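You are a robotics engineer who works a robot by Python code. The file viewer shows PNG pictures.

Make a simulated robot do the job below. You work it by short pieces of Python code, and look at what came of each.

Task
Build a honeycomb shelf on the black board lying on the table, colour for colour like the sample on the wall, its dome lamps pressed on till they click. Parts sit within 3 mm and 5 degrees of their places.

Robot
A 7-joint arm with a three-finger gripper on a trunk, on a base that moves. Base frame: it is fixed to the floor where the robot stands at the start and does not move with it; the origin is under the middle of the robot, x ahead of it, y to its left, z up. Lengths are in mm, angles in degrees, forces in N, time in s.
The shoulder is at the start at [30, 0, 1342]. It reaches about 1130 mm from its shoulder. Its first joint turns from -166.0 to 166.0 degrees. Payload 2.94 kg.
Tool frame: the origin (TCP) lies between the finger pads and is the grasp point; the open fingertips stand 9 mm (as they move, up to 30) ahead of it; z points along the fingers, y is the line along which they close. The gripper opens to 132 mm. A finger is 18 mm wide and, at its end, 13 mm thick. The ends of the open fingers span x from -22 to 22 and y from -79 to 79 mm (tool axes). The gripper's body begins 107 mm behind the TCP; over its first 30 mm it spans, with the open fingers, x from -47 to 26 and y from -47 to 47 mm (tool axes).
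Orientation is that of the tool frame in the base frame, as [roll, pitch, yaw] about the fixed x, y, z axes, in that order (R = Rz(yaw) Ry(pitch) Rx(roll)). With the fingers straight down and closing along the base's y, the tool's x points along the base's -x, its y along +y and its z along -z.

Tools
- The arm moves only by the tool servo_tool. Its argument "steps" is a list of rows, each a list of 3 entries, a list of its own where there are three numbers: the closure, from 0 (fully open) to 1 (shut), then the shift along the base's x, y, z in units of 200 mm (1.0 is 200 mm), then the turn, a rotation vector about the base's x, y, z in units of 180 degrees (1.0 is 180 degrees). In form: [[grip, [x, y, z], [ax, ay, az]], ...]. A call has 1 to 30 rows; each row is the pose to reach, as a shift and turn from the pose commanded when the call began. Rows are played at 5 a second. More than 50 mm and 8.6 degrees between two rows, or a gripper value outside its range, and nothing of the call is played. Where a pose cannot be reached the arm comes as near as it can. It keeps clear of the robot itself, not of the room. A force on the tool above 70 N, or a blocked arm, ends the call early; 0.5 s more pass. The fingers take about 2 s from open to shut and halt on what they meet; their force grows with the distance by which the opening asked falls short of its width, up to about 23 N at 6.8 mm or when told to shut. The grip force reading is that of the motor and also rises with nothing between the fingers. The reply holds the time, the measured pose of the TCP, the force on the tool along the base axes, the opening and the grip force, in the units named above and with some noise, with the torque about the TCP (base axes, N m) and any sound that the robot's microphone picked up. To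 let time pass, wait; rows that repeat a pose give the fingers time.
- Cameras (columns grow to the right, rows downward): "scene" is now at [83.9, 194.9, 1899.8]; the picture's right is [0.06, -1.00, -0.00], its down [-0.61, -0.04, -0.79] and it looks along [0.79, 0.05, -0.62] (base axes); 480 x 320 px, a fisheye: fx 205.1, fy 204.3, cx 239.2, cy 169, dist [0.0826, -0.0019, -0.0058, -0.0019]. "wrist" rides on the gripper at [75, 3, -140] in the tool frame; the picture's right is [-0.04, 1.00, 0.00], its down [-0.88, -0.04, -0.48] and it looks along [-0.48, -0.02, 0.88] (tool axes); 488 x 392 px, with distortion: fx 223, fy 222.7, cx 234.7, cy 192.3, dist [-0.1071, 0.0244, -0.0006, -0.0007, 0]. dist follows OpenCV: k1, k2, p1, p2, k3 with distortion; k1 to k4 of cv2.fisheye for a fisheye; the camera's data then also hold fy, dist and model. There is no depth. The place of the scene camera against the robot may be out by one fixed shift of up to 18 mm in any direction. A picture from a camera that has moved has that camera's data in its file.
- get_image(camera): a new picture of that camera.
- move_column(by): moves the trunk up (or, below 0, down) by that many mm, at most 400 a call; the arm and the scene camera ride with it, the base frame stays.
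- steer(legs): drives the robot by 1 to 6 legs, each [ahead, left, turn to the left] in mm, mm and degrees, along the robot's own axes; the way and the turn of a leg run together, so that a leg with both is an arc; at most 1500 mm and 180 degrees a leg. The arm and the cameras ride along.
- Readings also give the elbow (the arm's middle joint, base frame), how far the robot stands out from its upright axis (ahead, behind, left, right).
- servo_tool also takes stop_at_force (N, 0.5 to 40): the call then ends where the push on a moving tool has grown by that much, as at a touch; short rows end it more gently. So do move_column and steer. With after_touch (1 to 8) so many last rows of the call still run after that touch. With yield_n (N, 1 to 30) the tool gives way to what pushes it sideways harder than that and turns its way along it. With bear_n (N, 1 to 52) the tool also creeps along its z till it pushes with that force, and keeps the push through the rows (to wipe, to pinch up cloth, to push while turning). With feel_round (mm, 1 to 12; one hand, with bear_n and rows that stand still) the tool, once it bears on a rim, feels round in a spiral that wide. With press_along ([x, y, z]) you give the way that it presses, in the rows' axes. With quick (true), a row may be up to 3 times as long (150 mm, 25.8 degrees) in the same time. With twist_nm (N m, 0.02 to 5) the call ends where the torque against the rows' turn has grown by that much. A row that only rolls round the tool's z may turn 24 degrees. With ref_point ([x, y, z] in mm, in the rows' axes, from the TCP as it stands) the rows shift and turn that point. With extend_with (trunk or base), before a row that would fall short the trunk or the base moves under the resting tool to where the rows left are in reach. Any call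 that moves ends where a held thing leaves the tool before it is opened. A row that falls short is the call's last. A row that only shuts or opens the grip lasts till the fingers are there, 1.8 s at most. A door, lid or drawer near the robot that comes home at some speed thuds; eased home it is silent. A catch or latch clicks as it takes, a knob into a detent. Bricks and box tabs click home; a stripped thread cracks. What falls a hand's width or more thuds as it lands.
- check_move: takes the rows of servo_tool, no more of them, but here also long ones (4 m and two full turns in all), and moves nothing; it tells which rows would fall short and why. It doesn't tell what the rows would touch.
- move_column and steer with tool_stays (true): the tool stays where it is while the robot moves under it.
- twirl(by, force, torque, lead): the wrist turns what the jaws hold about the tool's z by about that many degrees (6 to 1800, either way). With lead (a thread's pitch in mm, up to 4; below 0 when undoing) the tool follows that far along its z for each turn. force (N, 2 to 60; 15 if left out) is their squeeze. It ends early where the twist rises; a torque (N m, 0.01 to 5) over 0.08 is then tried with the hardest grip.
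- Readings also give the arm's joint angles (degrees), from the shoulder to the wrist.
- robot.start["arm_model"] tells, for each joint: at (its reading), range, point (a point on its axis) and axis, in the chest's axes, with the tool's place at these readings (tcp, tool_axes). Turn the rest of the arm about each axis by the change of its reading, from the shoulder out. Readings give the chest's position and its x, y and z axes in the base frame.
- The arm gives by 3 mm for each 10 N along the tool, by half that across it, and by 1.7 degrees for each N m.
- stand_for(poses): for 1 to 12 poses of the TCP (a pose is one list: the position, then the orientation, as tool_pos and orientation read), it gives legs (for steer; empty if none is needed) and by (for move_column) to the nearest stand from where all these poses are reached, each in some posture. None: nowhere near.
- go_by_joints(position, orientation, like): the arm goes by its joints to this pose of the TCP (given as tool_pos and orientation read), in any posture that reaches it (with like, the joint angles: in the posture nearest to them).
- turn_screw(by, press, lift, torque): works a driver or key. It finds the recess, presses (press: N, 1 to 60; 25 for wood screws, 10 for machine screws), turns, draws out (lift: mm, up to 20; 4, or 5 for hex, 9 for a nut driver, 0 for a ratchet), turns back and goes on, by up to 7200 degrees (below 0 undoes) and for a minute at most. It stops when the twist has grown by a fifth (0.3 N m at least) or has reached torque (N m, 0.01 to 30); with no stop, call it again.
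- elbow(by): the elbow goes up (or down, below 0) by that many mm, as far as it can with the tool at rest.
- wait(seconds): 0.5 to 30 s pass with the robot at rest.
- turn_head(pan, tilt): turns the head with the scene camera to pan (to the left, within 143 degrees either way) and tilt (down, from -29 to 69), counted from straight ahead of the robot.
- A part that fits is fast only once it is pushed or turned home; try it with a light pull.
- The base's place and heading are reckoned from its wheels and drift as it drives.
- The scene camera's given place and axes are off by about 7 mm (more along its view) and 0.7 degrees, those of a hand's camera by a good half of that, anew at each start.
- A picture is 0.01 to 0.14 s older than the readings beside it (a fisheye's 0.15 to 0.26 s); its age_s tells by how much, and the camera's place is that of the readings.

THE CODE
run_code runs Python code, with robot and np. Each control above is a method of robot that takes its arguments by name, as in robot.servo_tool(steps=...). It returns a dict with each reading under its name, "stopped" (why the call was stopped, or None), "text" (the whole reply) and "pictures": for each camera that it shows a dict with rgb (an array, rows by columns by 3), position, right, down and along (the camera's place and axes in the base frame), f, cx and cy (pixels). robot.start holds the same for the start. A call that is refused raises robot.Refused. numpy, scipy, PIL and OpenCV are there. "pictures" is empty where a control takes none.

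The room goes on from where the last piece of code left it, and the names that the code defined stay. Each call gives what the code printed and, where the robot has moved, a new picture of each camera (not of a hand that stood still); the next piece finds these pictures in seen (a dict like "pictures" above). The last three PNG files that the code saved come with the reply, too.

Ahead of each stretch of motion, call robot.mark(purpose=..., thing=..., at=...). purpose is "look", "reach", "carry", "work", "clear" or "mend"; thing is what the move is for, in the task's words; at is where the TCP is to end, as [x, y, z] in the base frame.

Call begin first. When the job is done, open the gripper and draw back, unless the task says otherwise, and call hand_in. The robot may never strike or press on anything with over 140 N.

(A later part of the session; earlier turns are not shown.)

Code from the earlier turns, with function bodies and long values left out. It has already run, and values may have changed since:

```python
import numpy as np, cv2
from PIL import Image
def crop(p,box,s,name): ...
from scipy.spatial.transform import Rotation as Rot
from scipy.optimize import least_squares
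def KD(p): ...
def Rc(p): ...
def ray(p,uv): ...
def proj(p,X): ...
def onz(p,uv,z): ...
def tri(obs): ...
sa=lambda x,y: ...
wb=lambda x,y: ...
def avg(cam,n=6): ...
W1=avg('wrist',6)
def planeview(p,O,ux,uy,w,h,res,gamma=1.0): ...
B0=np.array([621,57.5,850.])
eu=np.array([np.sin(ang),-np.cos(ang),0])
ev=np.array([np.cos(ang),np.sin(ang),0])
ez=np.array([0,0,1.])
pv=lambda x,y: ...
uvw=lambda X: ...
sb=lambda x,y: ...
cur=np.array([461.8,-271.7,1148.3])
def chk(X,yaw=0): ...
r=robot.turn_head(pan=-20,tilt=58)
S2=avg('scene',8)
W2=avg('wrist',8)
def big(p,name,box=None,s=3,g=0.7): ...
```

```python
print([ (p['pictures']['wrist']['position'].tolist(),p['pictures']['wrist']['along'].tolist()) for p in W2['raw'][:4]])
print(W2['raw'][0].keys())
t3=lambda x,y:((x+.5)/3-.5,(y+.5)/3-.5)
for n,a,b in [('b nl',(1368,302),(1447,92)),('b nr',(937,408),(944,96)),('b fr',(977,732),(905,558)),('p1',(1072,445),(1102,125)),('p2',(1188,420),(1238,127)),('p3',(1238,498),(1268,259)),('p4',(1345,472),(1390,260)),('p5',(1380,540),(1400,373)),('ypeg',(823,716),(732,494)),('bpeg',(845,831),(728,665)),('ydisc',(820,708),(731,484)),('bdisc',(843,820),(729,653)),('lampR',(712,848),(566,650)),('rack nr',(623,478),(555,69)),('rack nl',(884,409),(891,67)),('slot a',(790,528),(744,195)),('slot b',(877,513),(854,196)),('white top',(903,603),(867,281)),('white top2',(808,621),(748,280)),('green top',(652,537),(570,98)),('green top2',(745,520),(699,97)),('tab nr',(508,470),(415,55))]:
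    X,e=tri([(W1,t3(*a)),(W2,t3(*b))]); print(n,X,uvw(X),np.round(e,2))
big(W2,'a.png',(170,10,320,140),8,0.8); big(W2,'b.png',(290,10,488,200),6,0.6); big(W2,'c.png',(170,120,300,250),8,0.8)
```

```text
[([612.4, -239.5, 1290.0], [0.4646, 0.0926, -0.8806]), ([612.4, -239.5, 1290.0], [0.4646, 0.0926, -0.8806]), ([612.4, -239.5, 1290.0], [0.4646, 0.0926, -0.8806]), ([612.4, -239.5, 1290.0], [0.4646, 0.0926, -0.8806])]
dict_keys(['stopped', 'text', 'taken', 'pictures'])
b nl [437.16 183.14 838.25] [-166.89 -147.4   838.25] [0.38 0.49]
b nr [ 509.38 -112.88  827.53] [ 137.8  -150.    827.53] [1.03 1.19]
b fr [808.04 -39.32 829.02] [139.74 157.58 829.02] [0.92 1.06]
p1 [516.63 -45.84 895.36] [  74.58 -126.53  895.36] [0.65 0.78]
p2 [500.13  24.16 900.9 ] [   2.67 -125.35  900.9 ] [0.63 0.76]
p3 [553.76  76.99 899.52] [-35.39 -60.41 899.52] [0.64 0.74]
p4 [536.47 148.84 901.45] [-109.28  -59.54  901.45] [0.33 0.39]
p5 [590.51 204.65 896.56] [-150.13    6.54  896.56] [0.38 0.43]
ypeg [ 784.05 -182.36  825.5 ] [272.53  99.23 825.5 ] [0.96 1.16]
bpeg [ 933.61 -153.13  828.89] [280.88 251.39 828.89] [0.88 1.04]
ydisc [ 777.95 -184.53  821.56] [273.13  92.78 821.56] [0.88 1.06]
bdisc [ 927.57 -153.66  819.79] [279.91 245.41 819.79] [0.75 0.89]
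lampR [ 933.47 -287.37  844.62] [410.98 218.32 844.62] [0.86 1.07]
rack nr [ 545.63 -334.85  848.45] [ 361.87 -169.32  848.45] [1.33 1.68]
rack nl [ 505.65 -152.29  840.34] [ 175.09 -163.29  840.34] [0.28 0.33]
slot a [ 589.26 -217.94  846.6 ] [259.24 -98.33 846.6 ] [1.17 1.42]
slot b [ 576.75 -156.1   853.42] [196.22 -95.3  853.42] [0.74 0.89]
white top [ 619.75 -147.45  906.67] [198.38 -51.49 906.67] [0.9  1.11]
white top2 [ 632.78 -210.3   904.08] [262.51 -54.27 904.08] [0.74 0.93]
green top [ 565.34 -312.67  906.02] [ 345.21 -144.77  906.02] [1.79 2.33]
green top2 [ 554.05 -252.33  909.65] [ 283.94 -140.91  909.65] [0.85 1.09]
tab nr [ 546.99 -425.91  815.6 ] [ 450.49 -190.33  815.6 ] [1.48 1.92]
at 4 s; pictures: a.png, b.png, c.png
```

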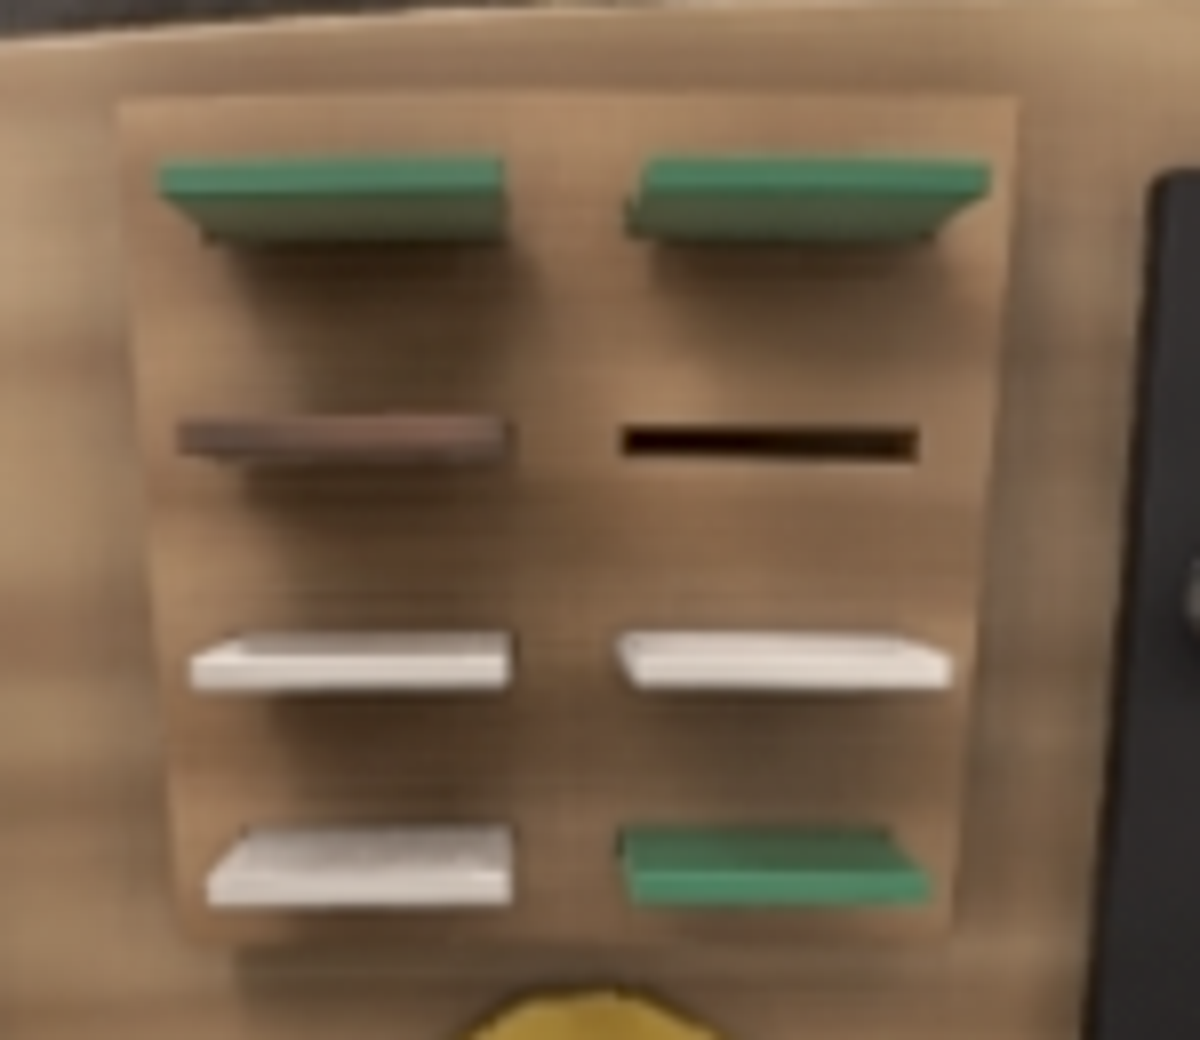

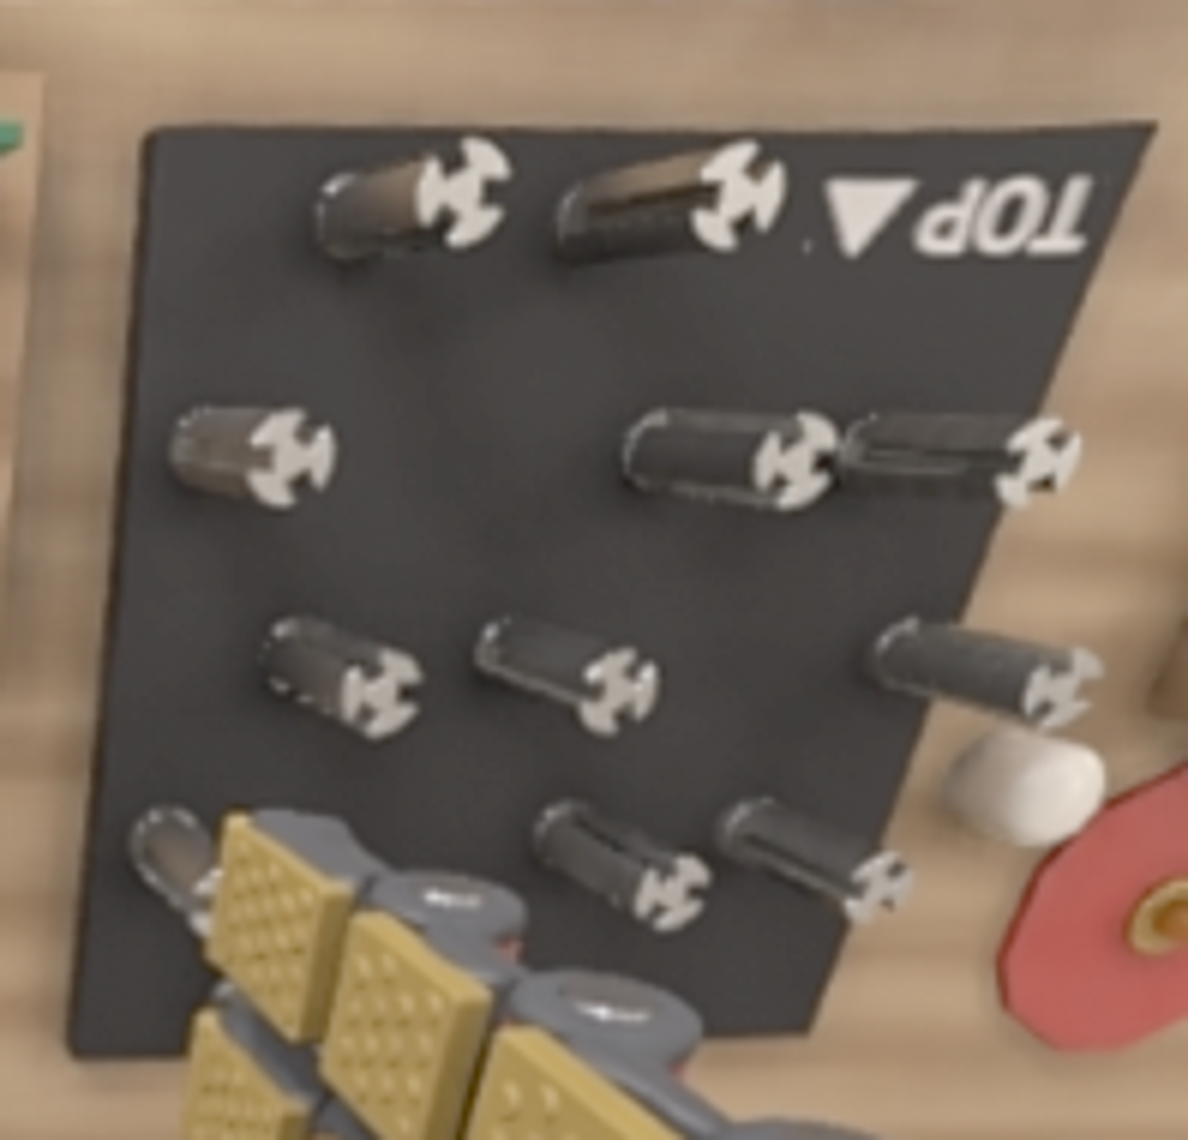

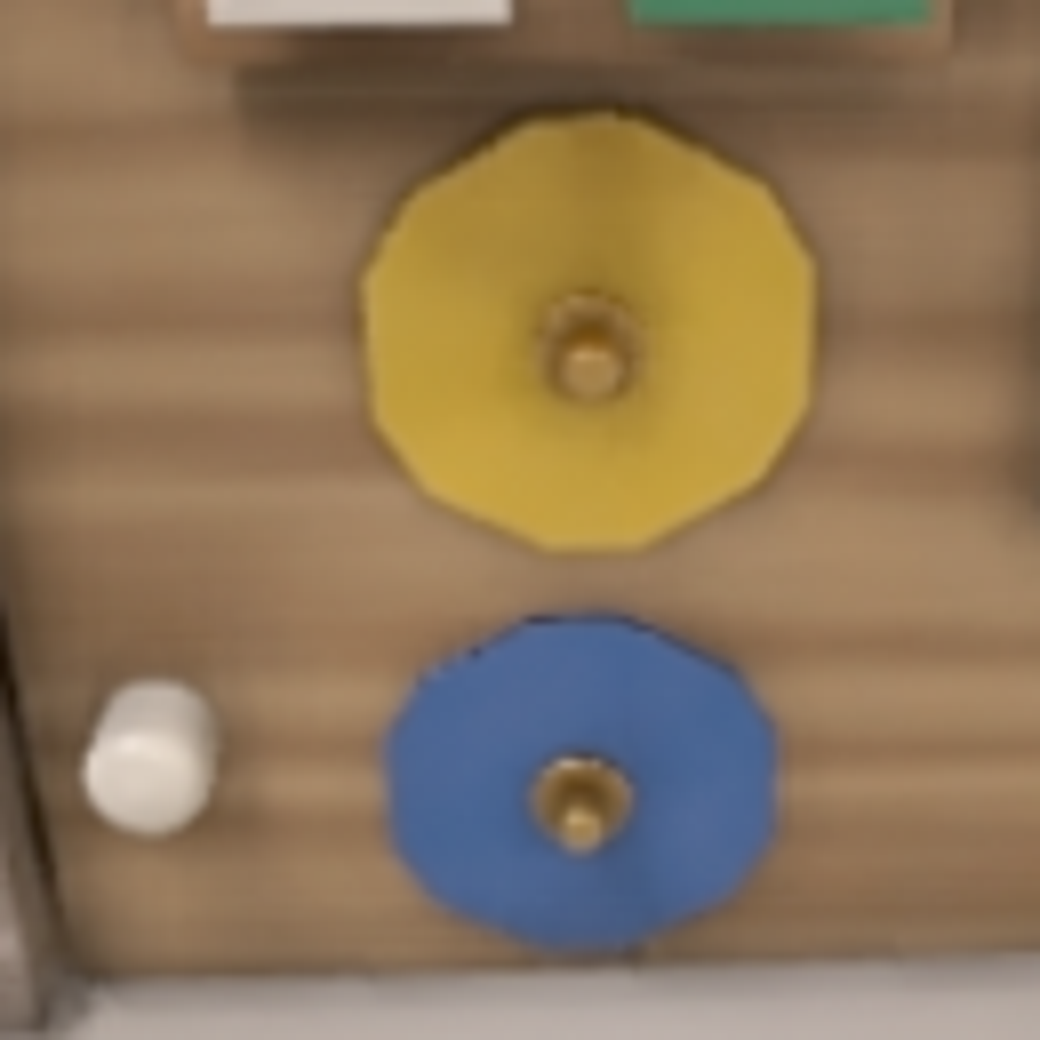

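```python
def T(u,v,z): 
    X=B0+u*eu+v*ev; X=X.copy(); X[2]=z; return X
def topview(p,u,v,z,w=1000,h=1000,res=0.2,g=0.8,grid=20):
    im=planeview(p,T(u,v,z),eu,ev,w,h,res,g).copy()
    if grid:
        for k in range(int(np.ceil((u-w/2*res)/grid)),int((u+w/2*res)//grid)+1):
            x=int(round(w/2+(k*grid-u)/res)); cv2.line(im,(x,0),(x,12),(0,255,255),1); cv2.putText(im,str(k*grid),(x-12,26),0,0.4,(0,255,255),1)
        for k in range(int(np.ceil((v-h/2*res)/grid)),int((v+h/2*res)//grid)+1):
            y=int(round(h/2-(k*grid-v)/res)); cv2.line(im,(0,y),(12,y),(0,255,255),1); cv2.putText(im,str(k*grid),(14,y+4),0,0.4,(0,255,255),1)
    return im
Image.fromarray(topview(W2,300,170,824,1200,1200,0.27)).save('a.png')
Image.fromarray(topview(W2,-15,0,899,1200,1200,0.27)).save('b.png')
```

```text
at 4 s; pictures: a.png, b.png
```

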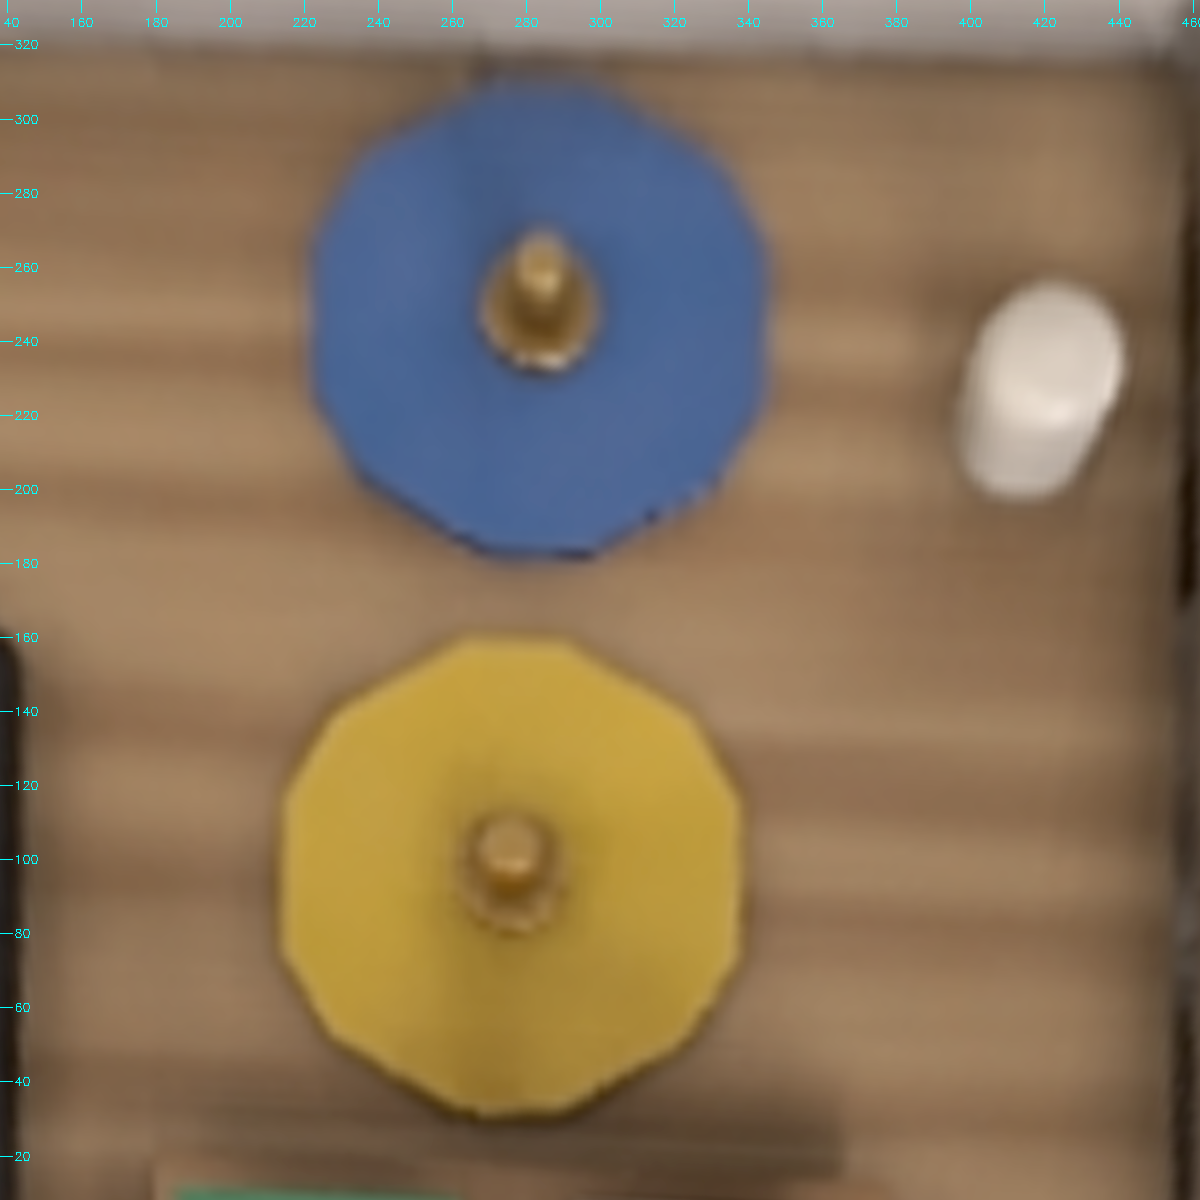

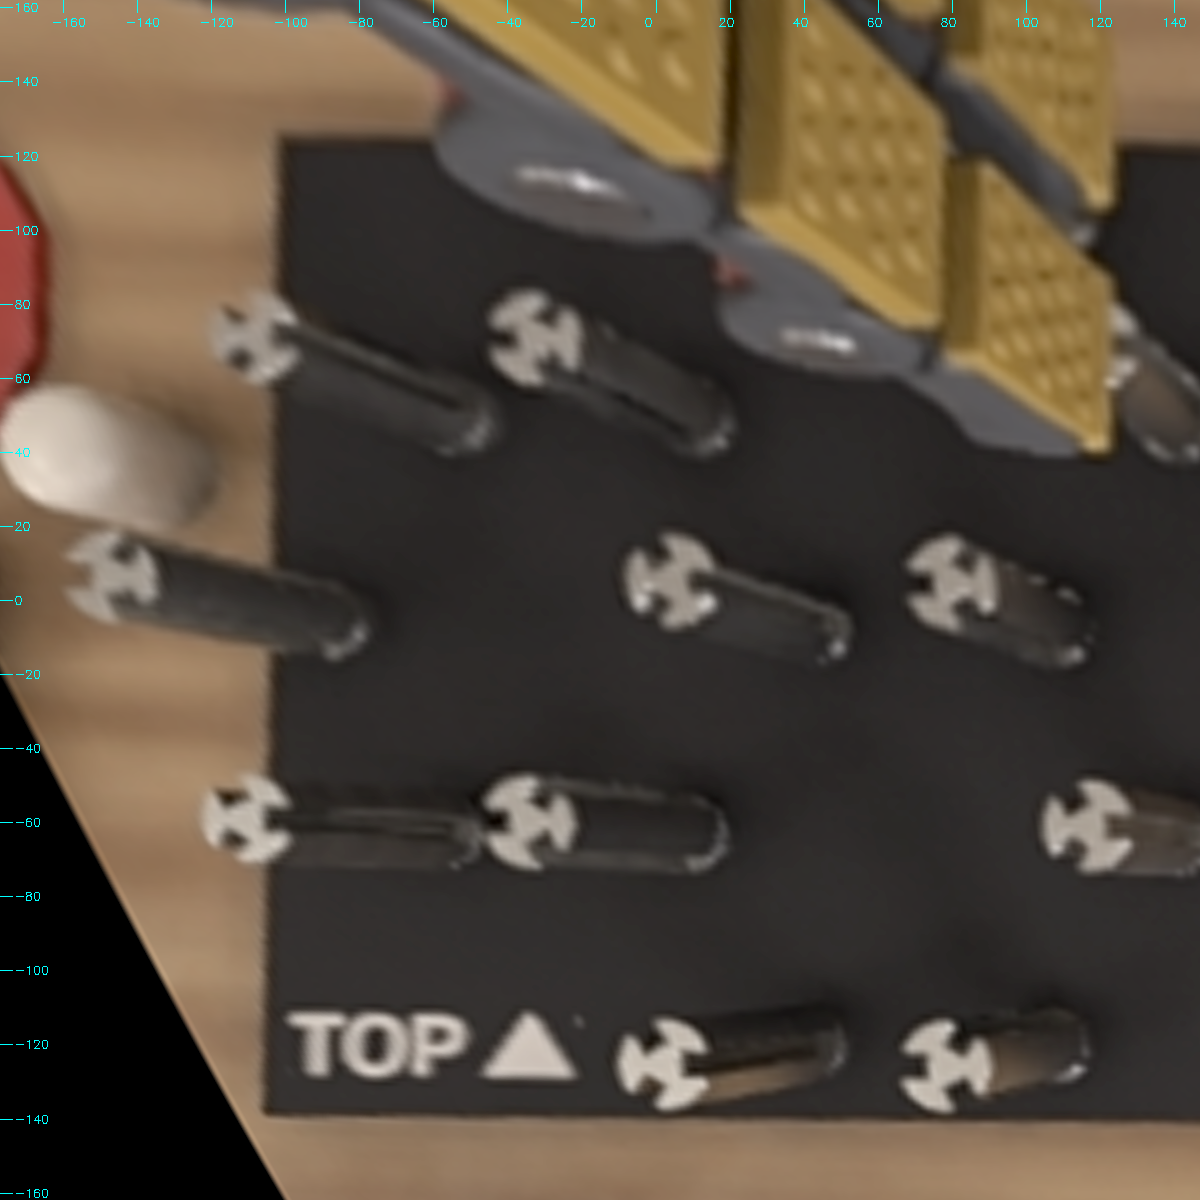

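```python
from scipy.spatial.transform import Slerp
import pickle
LOG=[]; ST={'r':r,'g':0.0}
def Rtool(yaw=0.0):   # fingers down, yaw (deg) from table-square
    return Rot.from_euler('xyz',[180,0,180+14.2+yaw],degrees=True)
def pose(r=None):
    r=r or ST['r']; return np.array(r['tool_pos'],float),Rot.from_euler('xyz',r['orientation'],degrees=True)
def brief(r):
    X,R=pose(r); e=(R*Rtool().inv()).as_rotvec(degrees=True)
    F=np.array(r['ft_force']);M=np.array(r['torque'])
    extra=[l for l in r['text'].split('\n') if not any(l.startswith(k) for k in ['time','tool_pos','orientation','ft_force','torque','gripper_w','finger_f','joint a','elbow','trunk t','robot x','stands','chest','head pan'])]
    print('t',r['time'],'uvz',uvw(X),'rot(u,v,z)',np.array([e@eu,e@ev,e[2]]),'F',np.array([F@eu,F@ev,F[2]]),'M',np.array([M@eu,M@ev,M[2]]),'w',r['gripper_width'],'ff',r['finger_force'],'stop',r['stopped'],extra)
def play(rows,**kw):
    r=robot.servo_tool(steps=rows,**kw); ST['r']=r; ST['g']=rows[-1][0]; LOG.append(r); brief(r); return r
def mkrow(g,dX,dR=None):
    rv=np.zeros(3) if dR is None else dR.as_rotvec(degrees=True)
    return [float(np.clip(g,0,1)),[float(a) for a in np.array(dX)/200],[float(a) for a in rv/180]]
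def plan(way,R1=None,g1=None,vmax=42,amax=14,blend=25,rspan=(0,1),gspan=(0,1),X0=None,R0=None,g0=None,vend=0):
    Xc,Rc_=pose(); X0=Xc if X0 is None else X0; R0=Rc_ if R0 is None else R0
    R1=R0 if R1 is None else R1; g0=ST['g'] if g0 is None else g0; g1=g0 if g1 is None else g1
    pts=[np.array(X0,float)]+[np.array(w,float) for w in way]
    dense=[pts[0]]
    for i in range(1,len(pts)-1):
        a,b,c=pts[i-1],pts[i],pts[i+1]; la,lc=np.linalg.norm(b-a),np.linalg.norm(c-b)
        if la<1e-6 or lc<1e-6: continue
        d=min(blend,la*(0.5 if i>1 else .9),lc*(0.5 if i<len(pts)-2 else .9))
        p=b+(a-b)*d/la; q=b+(c-b)*d/lc
        for t in np.linspace(0,1,12): dense.append((1-t)**2*p+2*t*(1-t)*b+t*t*q)
    dense.append(pts[-1]); dense=np.array(dense)
    s=np.r_[0,np.cumsum(np.linalg.norm(np.diff(dense,axis=0),axis=1))]; L=max(s[-1],1e-6)
    rv=(R1*R0.inv()).as_rotvec(); A=np.degrees(np.linalg.norm(rv))
    v=vmax
    if A>0.5: v=min(v,8.0*L*(rspan[1]-rspan[0])/A)
    a=min(amax,v/2 if A>5 else amax)
    Tt=L/v+v/a if L>v*v/a else 2*np.sqrt(L/a)
    n=max(1,int(np.ceil(Tt))); ta=min(v/a,Tt/2); vp=a*ta
    def dist(t): return 0.5*a*t*t if t<ta else (L-0.5*a*(Tt-t)**2 if t>Tt-ta else 0.5*a*ta*ta+vp*(t-ta))
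    rows=[]
    for k in range(1,n+1):
        d=dist(Tt*k/n); f=d/L
        X=np.array([np.interp(d,s,dense[:,j]) for j in range(3)])
        fr=np.clip((f-rspan[0])/(rspan[1]-rspan[0]),0,1); fg=np.clip((f-gspan[0])/(gspan[1]-gspan[0]),0,1)
        rows.append(mkrow(g0+(g1-g0)*fg,X-X0,Rot.from_rotvec(rv*fr)))
    return rows
def go(way,R1=None,g1=None,kw={},**k):
    rows=plan(way,R1,g1,**k)
    assert len(rows)<=30,len(rows)
    return play(rows,**kw)
def mark(p,t,X): robot.mark(purpose=p,thing=t,at=[float(round(a,1)) for a in X])
VIEWS={'W2':W2}
def snap(name,n=6):
    q=avg('wrist',n); q['tp'],q['R']=pose(); q['w']=ST['r']['gripper_width']; q['joints']=ST['r']['joint angles']; q.pop('raw'); VIEWS[name]=q
    Rt=q['R'].as_matrix(); print(name,'cam in tool',Rt.T@(q['position']-q['tp']),Rot.from_matrix(Rt.T@Rc(q)).as_rotvec(degrees=True))
    return q
W2['R']=Rot.from_euler('xyz',W2['ori'],degrees=True)
mark('reach','yellow back disc',T(276,96,945))
go([T(276,96,945)],Rtool(0),0.62)
q=snap('Y1'); print(ST['r']['text']); big(q,'a.png')
```

```text
t 6.6 uvz [274.37  96.13 948.1 ] rot(u,v,z) [ 0.1 -0.  -0.1] F [ 0.29 -0.07  0.5 ] M [0.02 0.   0.03] w 49.6 ff 0.2 stop None ["joints allow a turn about the tool's z of: [190.0, -140.0]"]
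Y1 cam in tool [  73.36    2.51 -140.23] [-21.95 -22.9   90.42]
time: 6.6
tool_pos: [781.5, -184.9, 948.1]
orientation: [-180.0, 0.1, -165.9]
ft_force: [0.0, -0.3, 0.5]
torque: [0.01, -0.02, 0.03]
gripper_width: 49.6
finger_force: 0.2
joint angles: [25.6, 35.8, 33.7, 82.1, 0.2, 28.0, -26.2]
elbow: [545.8, -136.8, 1564.0]
joints allow a turn about the tool's z of: [190.0, -140.0]
trunk travel left (down, up): [-406.0, 134.0]
robot x, y, heading: [173.1, -69.9, 13.8]
stands out: [631.0, 296.0, 272.0, 316.0]
chest position: [178.3, -70.4, 1340.6]
chest axes: [[0.9714, 0.2373, -0.0051], [-0.2373, 0.9714, 0.0012], [0.0052, 0.0, 1.0]]
head pan, tilt: [-20.0, 58.0]
at 7 s; pictures: scene, wrist, a.png
```

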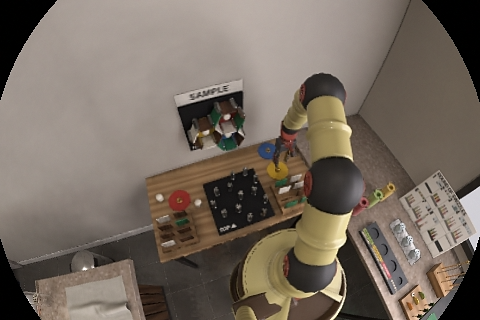

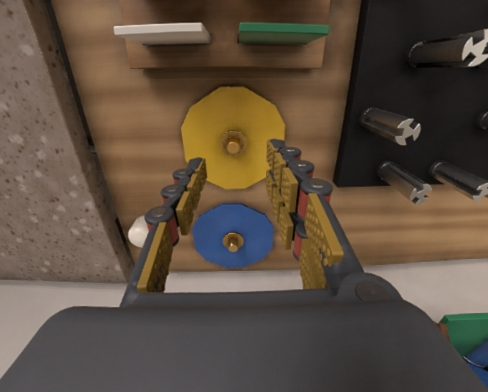

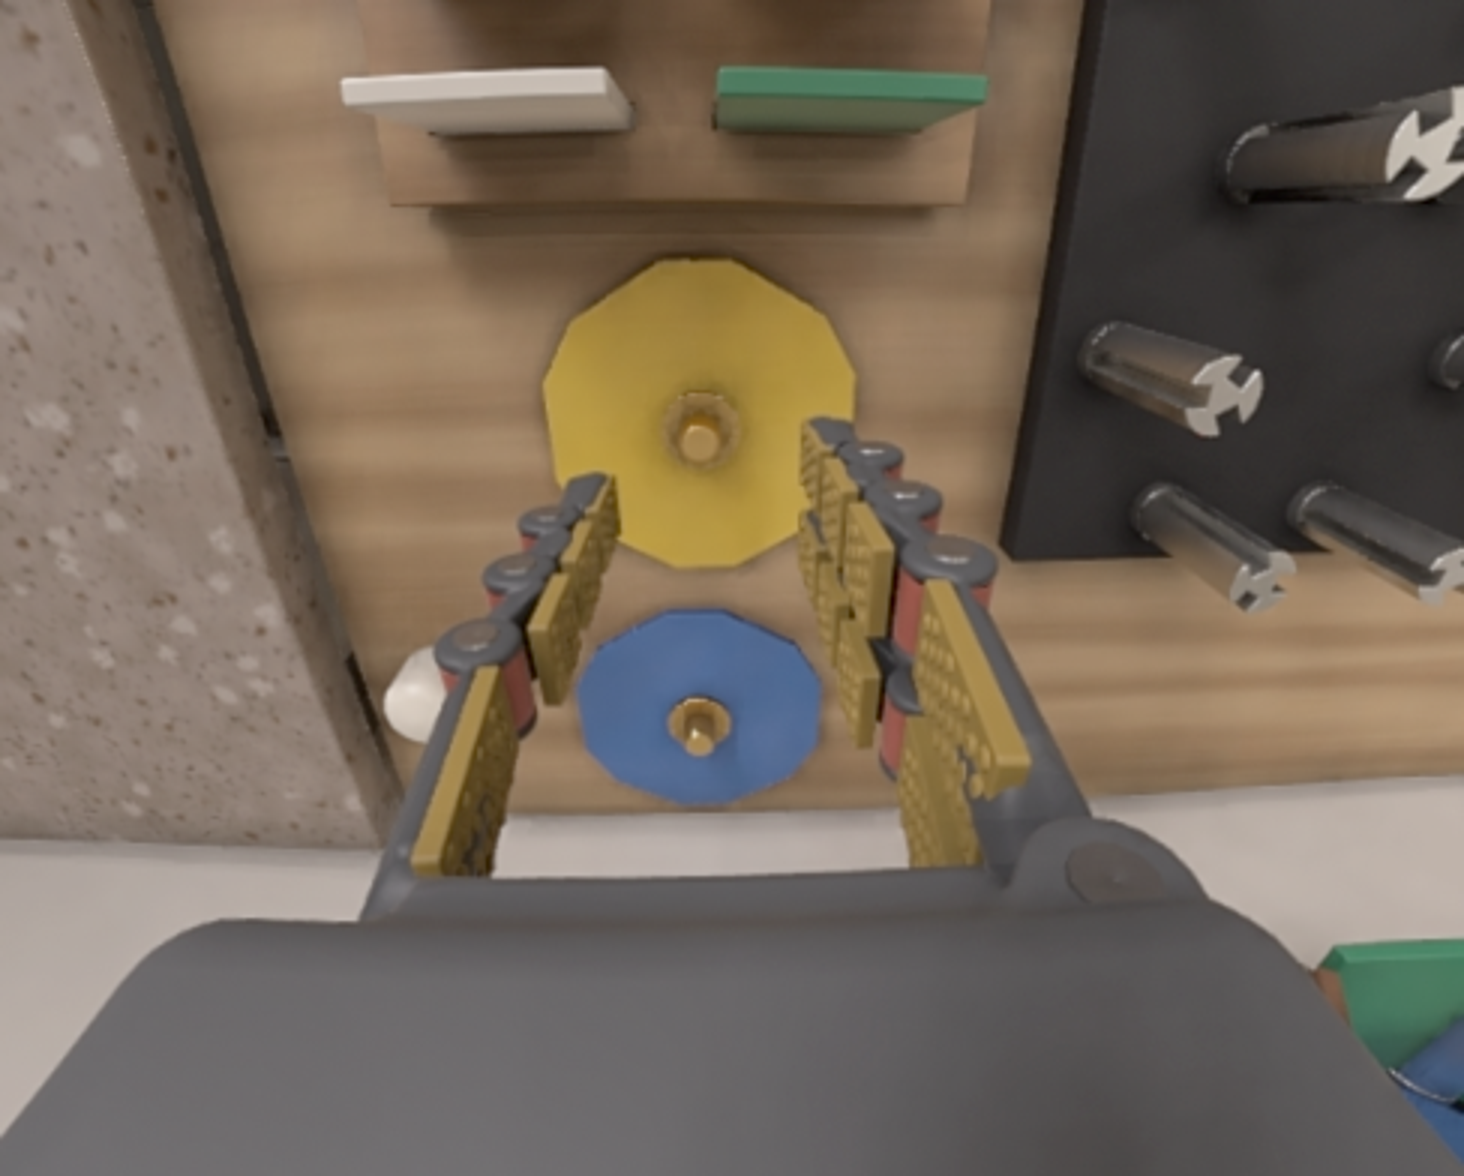

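```python
Y1=VIEWS['Y1']
for n,a,b in [('b fr',(905,558),(1002,559)),('p',(1056,377),(1478,140)),('ypeg',(732,496),(699,441)),('bpeg',(728,667),(701,743)),('green top',(745,368),(720,99)),('white',(702,368),(605,97)),('white',(587,368),(342,106)),('green',(859,368),(988,101))]:
    X,e=tri([(W2,t3(*a)),(Y1,t3(*b))]); print(n,uvw(X),np.round(e,2))
Image.fromarray(topview(Y1,276,96,824,1000,1000,0.15)).save('a.png')
Image.fromarray(topview(Y1,100,70,900,1100,1100,0.17)).save('b.png')
big(Y1,'c.png',(165,110,345,260),7,0.8)
```

```text
b fr [135.16 170.18 806.5 ] [0.59 0.99]
p [ 88.29   4.13 914.3 ] [1.78 4.28]
ypeg [276.42 102.08 823.47] [0.68 1.25]
bpeg [283.28 228.65 862.84] [0.2  0.35]
green top [266.62  -6.05 896.79] [0.02 0.05]
white [292.67  -7.65 901.16] [0.86 2.07]
white [357.66 -11.15 901.1 ] [0.6 1.4]
green [201.24  -3.9  899.49] [0.09 0.21]
at 7 s; pictures: a.png, b.png, c.png
```

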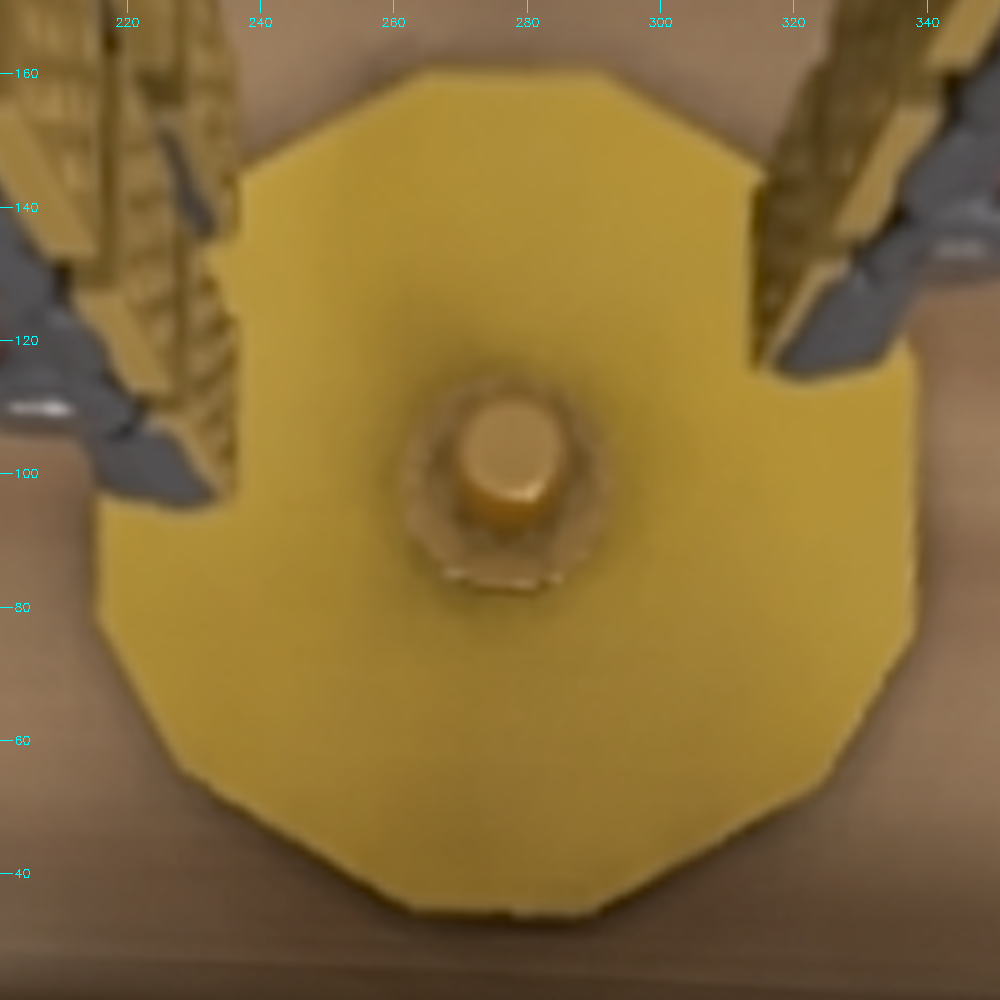

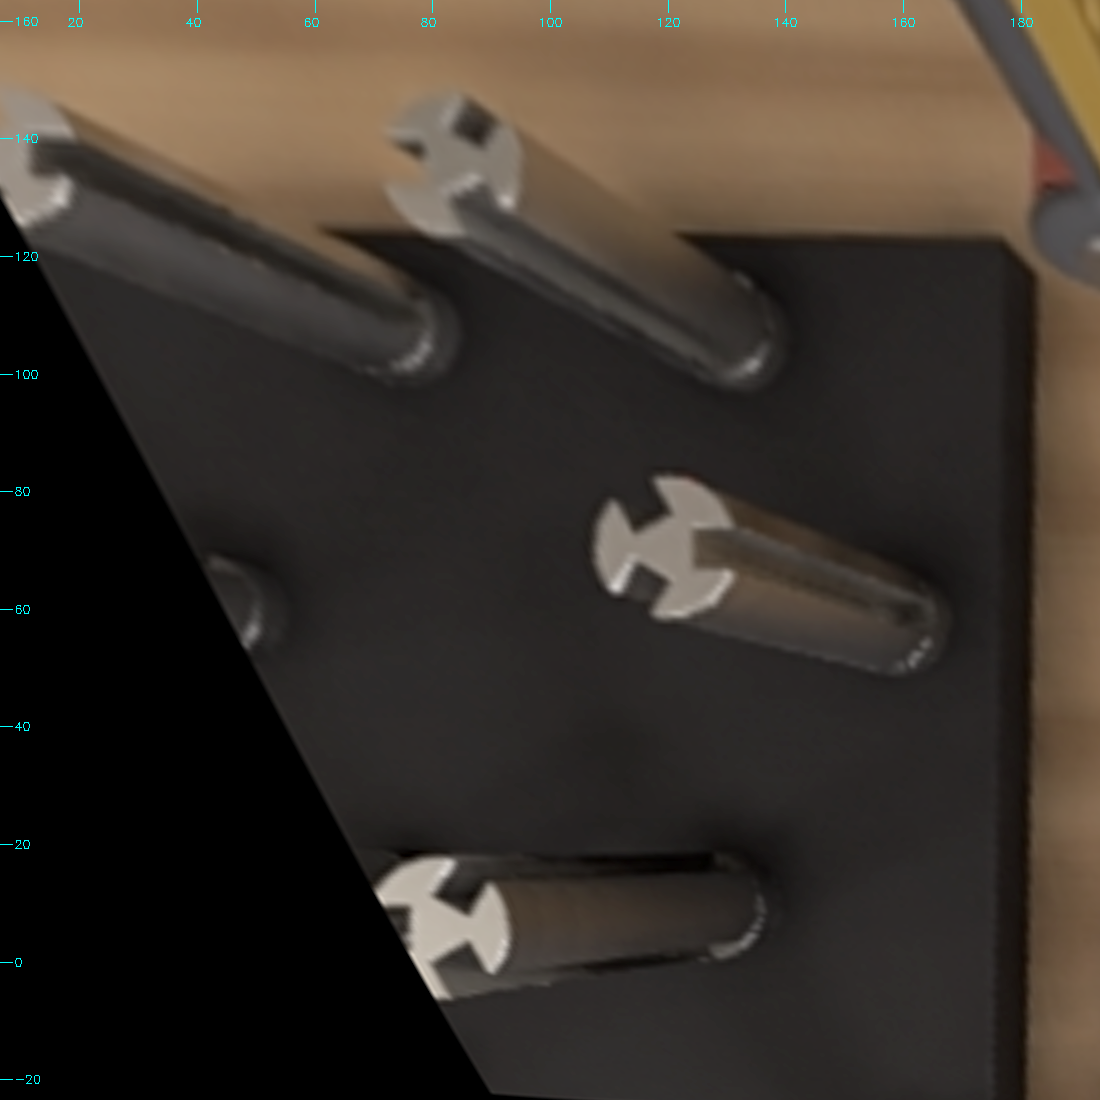

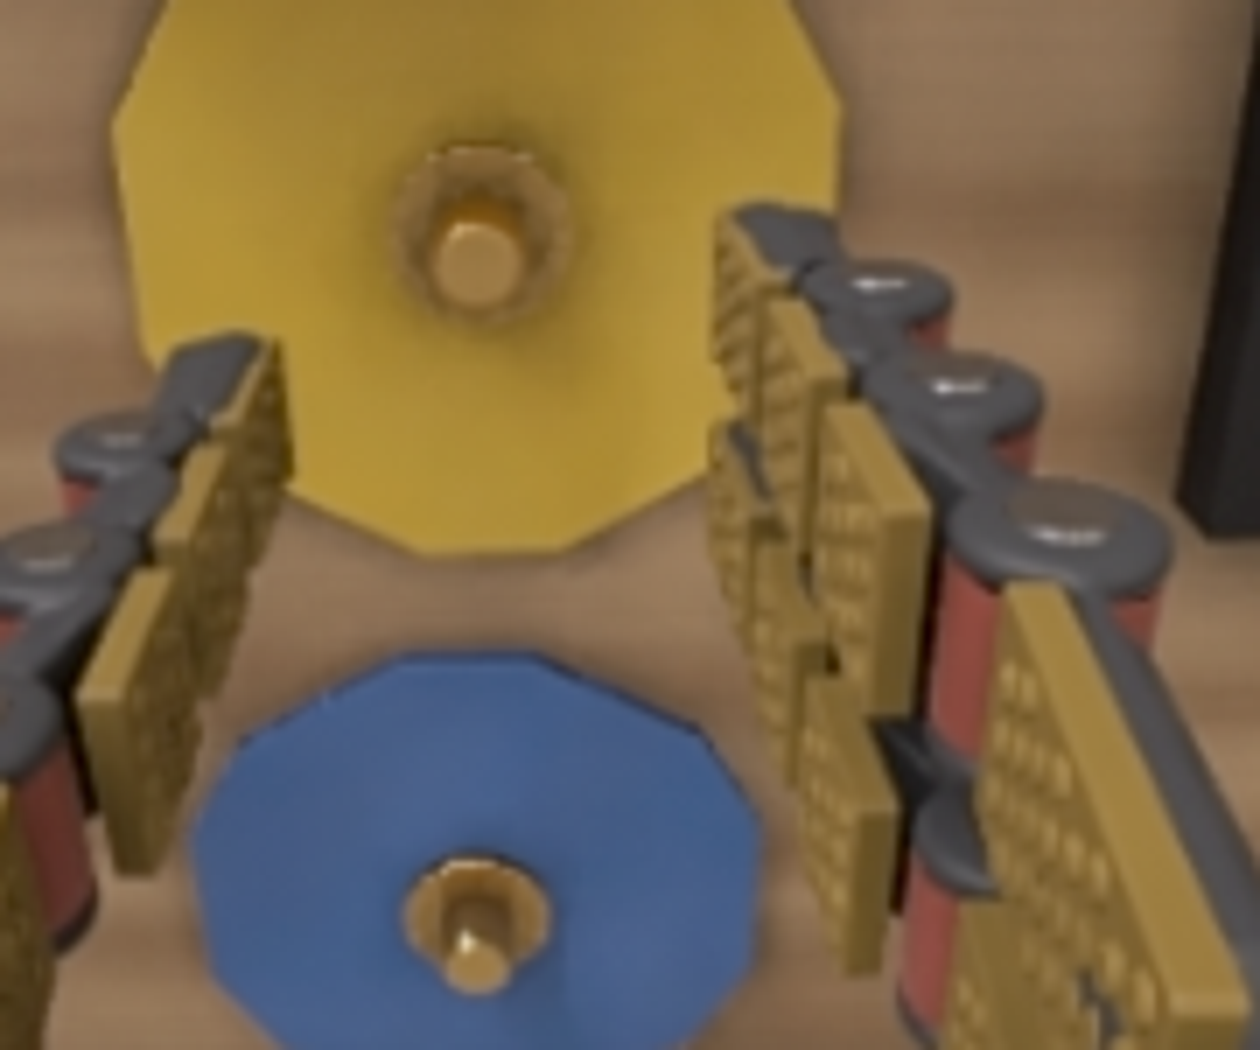

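```python
from scipy.ndimage import map_coordinates, gaussian_filter
def W(P_):  # table coords (u,v,z) -> base
    P_=np.array(P_,float); return B0*[1,1,0]+P_[...,0:1]*eu+P_[...,1:2]*ev+P_[...,2:3]*ez
def U(X):
    X=np.array(X,float); d=X-B0*[1,1,0]; return np.stack([d@eu,d@ev,X[...,2]],-1)
CAL={'r':np.zeros(3),'t':np.zeros(3)}
def cor(p,cal=None,dp=None):
    cal=cal or CAL; q=dict(p); R0=Rc(p); R=R0@Rot.from_rotvec(cal['r'],degrees=True).as_matrix()
    q['position']=p['position']+R0@cal['t']
    if dp is not None:
        q['position']=q['position']+dp[:3]; R=Rot.from_rotvec(dp[3:],degrees=True).as_matrix()@R
    q['right'],q['down'],q['along']=R.T; return q
def feat(p,kind):
    a=p['rgb'].astype(float); R,G,B=a[...,0],a[...,1],a[...,2]
    return {'lum':(R+G+B)/3,'dark':-(R+G+B)/3,'yellow':(R+G)/2-1.3*B,'yl':(R+G)/2-.5*B,'blue':B-0.6*R,'red':R-1.2*G,'green':G-0.8*R,'white':B,'brown':-(G*.7+R*.3),'b':B,'g':G,'r':R}[kind]
def edges(p,F,Xs,Ns,rng=3.0,thr=4):
    uv=proj(p,Xs); 
    # image normal: perpendicular to the projected tangent, pointing outward
    Tn=Ns['t']; t=proj(p,Xs+Tn*0.3)-uv; t/=np.linalg.norm(t,axis=1)[:,None]; n=np.c_[-t[:,1],t[:,0]]
    o=proj(p,Xs+Ns['n']*0.3)-uv; n*=np.sign((o*n).sum(1))[:,None]
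    s=np.arange(-rng-1,rng+1.01,0.1); pr=0
    for k in (-.6,0,.6):
        g=uv[:,None,:]+s[None,:,None]*n[:,None,:]+k*t[:,None,:]
        pr=pr+map_coordinates(F,[g[...,1],g[...,0]],order=3,mode='nearest',prefilter=False)/3
    d=(pr[:,:-10]-pr[:,10:]); sc=s[5:-5]
    dd=d*np.exp(-0.5*(sc/(rng*1.0))**2); i=dd.argmax(1); ar=np.arange(len(i))
    # refine on the unweighted gradient
    off=np.zeros(len(i))
    for j in ar:
        k=i[j]
        while 0<k<len(sc)-1 and (d[j,k+1]>d[j,k] or d[j,k-1]>d[j,k]): k+=1 if d[j,k+1]>d[j,k] else -1
        i[j]=k; lo,hi=max(0,k-12),min(len(sc),k+13); w=np.clip(d[j,lo:hi]-0.5*d[j,k],0,None); off[j]=(w*sc[lo:hi]).sum()/max(w.sum(),1e-9)
    st=d[ar,i]; H,Wd=F.shape
    ok=(st>thr)&(np.abs(off)<rng)&(uv[:,0]>2)&(uv[:,0]<Wd-3)&(uv[:,1]>2)&(uv[:,1]<H-3)
    return uv+off[:,None]*n,n,ok,st
from scipy.ndimage import spline_filter
def fit(p,kind,model,x0,free,rngs=(4,2.5,1.5,1.2),thr=4,mask=None,fs=0.3,prior=None):
    F=spline_filter(feat(p,kind) if isinstance(kind,str) else kind); x=np.array(x0,float); free=list(free)
    for rng in rngs:
        Xs,Ns=model(x); m,n,ok,st=edges(p,F,Xs,Ns,rng,thr)
        if mask is not None: ok&=mask(proj(p,Xs),Xs)
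        if ok.sum()<len(free)+3: return x,dict(rms=9,frac=0,m=m,ok=ok,uv=proj(p,Xs),res=np.zeros(len(ok)))
        def res(y):
            xx=x.copy(); xx[free]=y; e=((proj(p,model(xx)[0])-m)*n).sum(1)[ok]
            return e if prior is None else np.r_[e,prior(xx)]
        s=least_squares(res,x[free],loss='cauchy',f_scale=max(fs,rng/5)); x[free]=s.x
    e=((proj(p,model(x)[0])-m)*n).sum(1); good=ok&(np.abs(e)<0.7)
    return x,dict(rms=float(np.sqrt(np.mean(e[good]**2))) if good.any() else 9,frac=float(good.mean()),m=m,ok=good,uv=proj(p,model(x)[0]),res=e)
def rot2(a): a=np.radians(a); return np.array([[np.cos(a),-np.sin(a)],[np.sin(a),np.cos(a)]])
def flat(P2,N2,x):
    R=rot2(x[3]); P2=np.array(P2)@R.T+x[:2]; N2=np.array(N2)@R.T
    n=N2[:,:1]*eu+N2[:,1:]*ev
    return W(np.c_[P2,np.full(len(P2),x[2])]),{'n':n,'t':np.cross(ez,n)}
def m_post(x): # u,v,z,ang,R,slotw,core
    R,w,c=x[4:7]; Pp=[];N=[]
    for k in range(3):
        M=rot2(120*k)
        for a in np.linspace(28,92,7): d=rot2(a)@[1,0]; Pp.append(M@d*R); N.append(M@d)
        for s in (-1,1):
            for l in (6.5,8,9.5): Pp.append(M@[l,s*w/2]); N.append(M@[0,-s])
        for l in (-1.2,1.2): Pp.append(M@[c,l]); N.append(M@[1,0])
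    return flat(Pp,N,x)
def m_disc(x): # u,v,z,ang,a_long,a_short
    Pp=[];N=[]
    for k in range(12):
        M=rot2(30*k); a=x[4+k%2]; h=16 if k%2==0 else 11
        for l in np.linspace(-h,h,9 if k%2==0 else 7): Pp.append(M@[a,l]); N.append(M@[1,0])
    return flat(Pp,N,x)
def m_circ(x): # u,v,z,ang,R
    a=np.radians(np.arange(0,360,10)); d=np.c_[np.cos(a),np.sin(a)]; return flat(d*x[4],d,x)
def show(p,infos,name,box=None,s=6,g=0.75,pts=None):
    if box is None:
        al=np.vstack([i['uv'] for i in infos]); box=(int(max(0,al[:,0].min()-12)),int(max(0,al[:,1].min()-12)),int(min(p['rgb'].shape[1],al[:,0].max()+12)),int(min(p['rgb'].shape[0],al[:,1].max()+12)))
        s=int(max(2,min(14,1400//max(box[2]-box[0],box[3]-box[1]))))
    im=(255*(p['rgb']/255.)**g).astype(np.uint8)[box[1]:box[3],box[0]:box[2]]; im=cv2.resize(im,None,fx=s,fy=s,interpolation=cv2.INTER_CUBIC)
    f=lambda q:tuple(int(round(a)) for a in (np.array(q)-box[:2]+.5)*s-.5)
    for i in infos:
        for k,q in enumerate(i['uv']):
            if np.all(np.abs(q)<2000): cv2.circle(im,f(q),1 if s<5 else 2,(0,255,0) if i.get('ok') is None or i['ok'][k] else (255,0,0),-1)
    if pts is not None:
        for q in pts: cv2.drawMarker(im,f(q),(0,255,255),cv2.MARKER_CROSS,10,1)
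    Image.fromarray(im).save(name)
CELL={'yellow':np.array([-1.,0]),'red':np.array([.5,np.sqrt(3)/2]),'blue':np.array([.5,-np.sqrt(3)/2])}
POST=[]
for c in CELL.values():
    for k in range(6):
        q=c+rot2(60*k)@[1,0]
        if not any(np.linalg.norm(q-a)<.01 for a,_ in POST): POST.append((q,60*(k%2)))
BD=np.array([3.5,5.,901.,-0.3,75.])  # centre post u,v, z top, angle, pitch
def postpos(i,bd=None):
    bd=BD if bd is None else bd; q=rot2(bd[3])@POST[i][0]*bd[4]+bd[:2]; return np.array([q[0],q[1],bd[2]])
PS=[12,7,4.5]
def fitposts(p,idx=None,free=(0,1),rngs=(3,2,1.3,1.0),search=3,verbose=True):
    out={};infos=[]; F=feat(p,'lum'); Fs=gaussian_filter(F,0.6)
    for i in (range(13) if idx is None else idx):
        x0=np.r_[postpos(i),BD[3]+POST[i][1],PS]; c=(W(x0[:3])-p['position'])@Rc(p)
        if c[2]<30 or np.hypot(c[0],c[1])/c[2]>1.7: continue
        uv=proj(p,W(x0[:3]))[0]
        if not(6<uv[0]<482 and 6<uv[1]<295): continue
        best=None
        for du in np.arange(-search,search+.1,0.75):
            for dv in np.arange(-search,search+.1,0.75):
                Xs,Ns=m_post(x0+np.r_[du,dv,0,0,0,0,0]); a=proj(p,Xs-Ns['n']*1.2); b=proj(p,Xs+Ns['n']*1.2)
                sc=np.clip(map_coordinates(Fs,a.T[::-1],order=1)-map_coordinates(Fs,b.T[::-1],order=1),-30,30).mean()
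                if best is None or sc>best[0]: best=(sc,du,dv)
        x,inf=fit(p,'lum',m_post,x0+np.r_[best[1],best[2],0,0,0,0,0],free,rngs=(1.5,1.2,1.0)); infos.append(inf)
        if verbose: print(i,(x[:2]-x0[:2]).round(2),x[3:].round(2) if len(free)>2 else '','rms %.2f frac %.2f sc %.0f'%(inf['rms'],inf['frac'],best[0]))
        if inf['frac']>0.6 and best[0]>12: out[i]=(x,inf)
    return out,infos
o,inf=fitposts(W2,search=4.5); show(W2,inf,'a.png')
o,inf=fitposts(Y1,free=(0,1,3,4,5,6),search=4.5); show(Y1,inf,'b.png')
for p in (W2,Y1):
    x,i1=fit(p,'yl',m_disc,[276.5,97,824,0,61.5,63.5],(0,1,3,4,5)); print(x,i1['rms'],i1['frac'])
    x,i2=fit(p,'blue',m_disc,[284,247,824,0,61.5,63.5],(0,1,3,4,5)); print(x,i2['rms'],i2['frac'])
show(Y1,[i1,i2],'c.png')
```

```text
0 [ 2.32 -0.36]  rms 0.21 frac 1.00 sc 30
1 [ 2.59 -0.29]  rms 0.23 frac 1.00 sc 30
2 [ 2.32 -0.12]  rms 0.16 frac 0.96 sc 22
3 [1.38 0.32]  rms 0.16 frac 1.00 sc 27
4 [0.92 0.2 ]  rms 0.20 frac 1.00 sc 29
5 [ 1.38 -0.07]  rms 0.20 frac 1.00 sc 30
6 [ 2.97 -1.5 ]  rms 0.27 frac 0.62 sc 11
7 [0.28 3.97]  rms 0.33 frac 0.27 sc 2
8 [-1.76 -4.56]  rms 0.33 frac 0.20 sc 4
9 [ 2.32 -0.55]  rms 0.19 frac 1.00 sc 30
10 [ 2.03 -0.61]  rms 0.15 frac 1.00 sc 30
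11 [ 0.97 -0.19]  rms 0.12 frac 1.00 sc 30
12 [ 1.41 -0.34]  rms 0.13 frac 1.00 sc 30
6 [4.23 0.81] [-1.07 12.03  7.05  4.48] rms 0.19 frac 1.00 sc 30
7 [5.14 0.29] [59.71 11.96  7.44  4.88] rms 0.28 frac 0.82 sc 20
[275.9   95.44 824.    -0.61  61.43  63.24] 0.10859904278564451 1.0
[283.72 246.11 824.    -1.04  61.57  63.19] 0.1822250784161384 1.0
[277.06  97.18 824.    -0.81  61.05  62.89] 0.12813387666300863 0.7916666666666666
[284.95 246.61 824.    -0.82  61.13  63.11] 0.23820443621364495 0.9791666666666666
at 7 s; pictures: a.png, b.png, c.png
```

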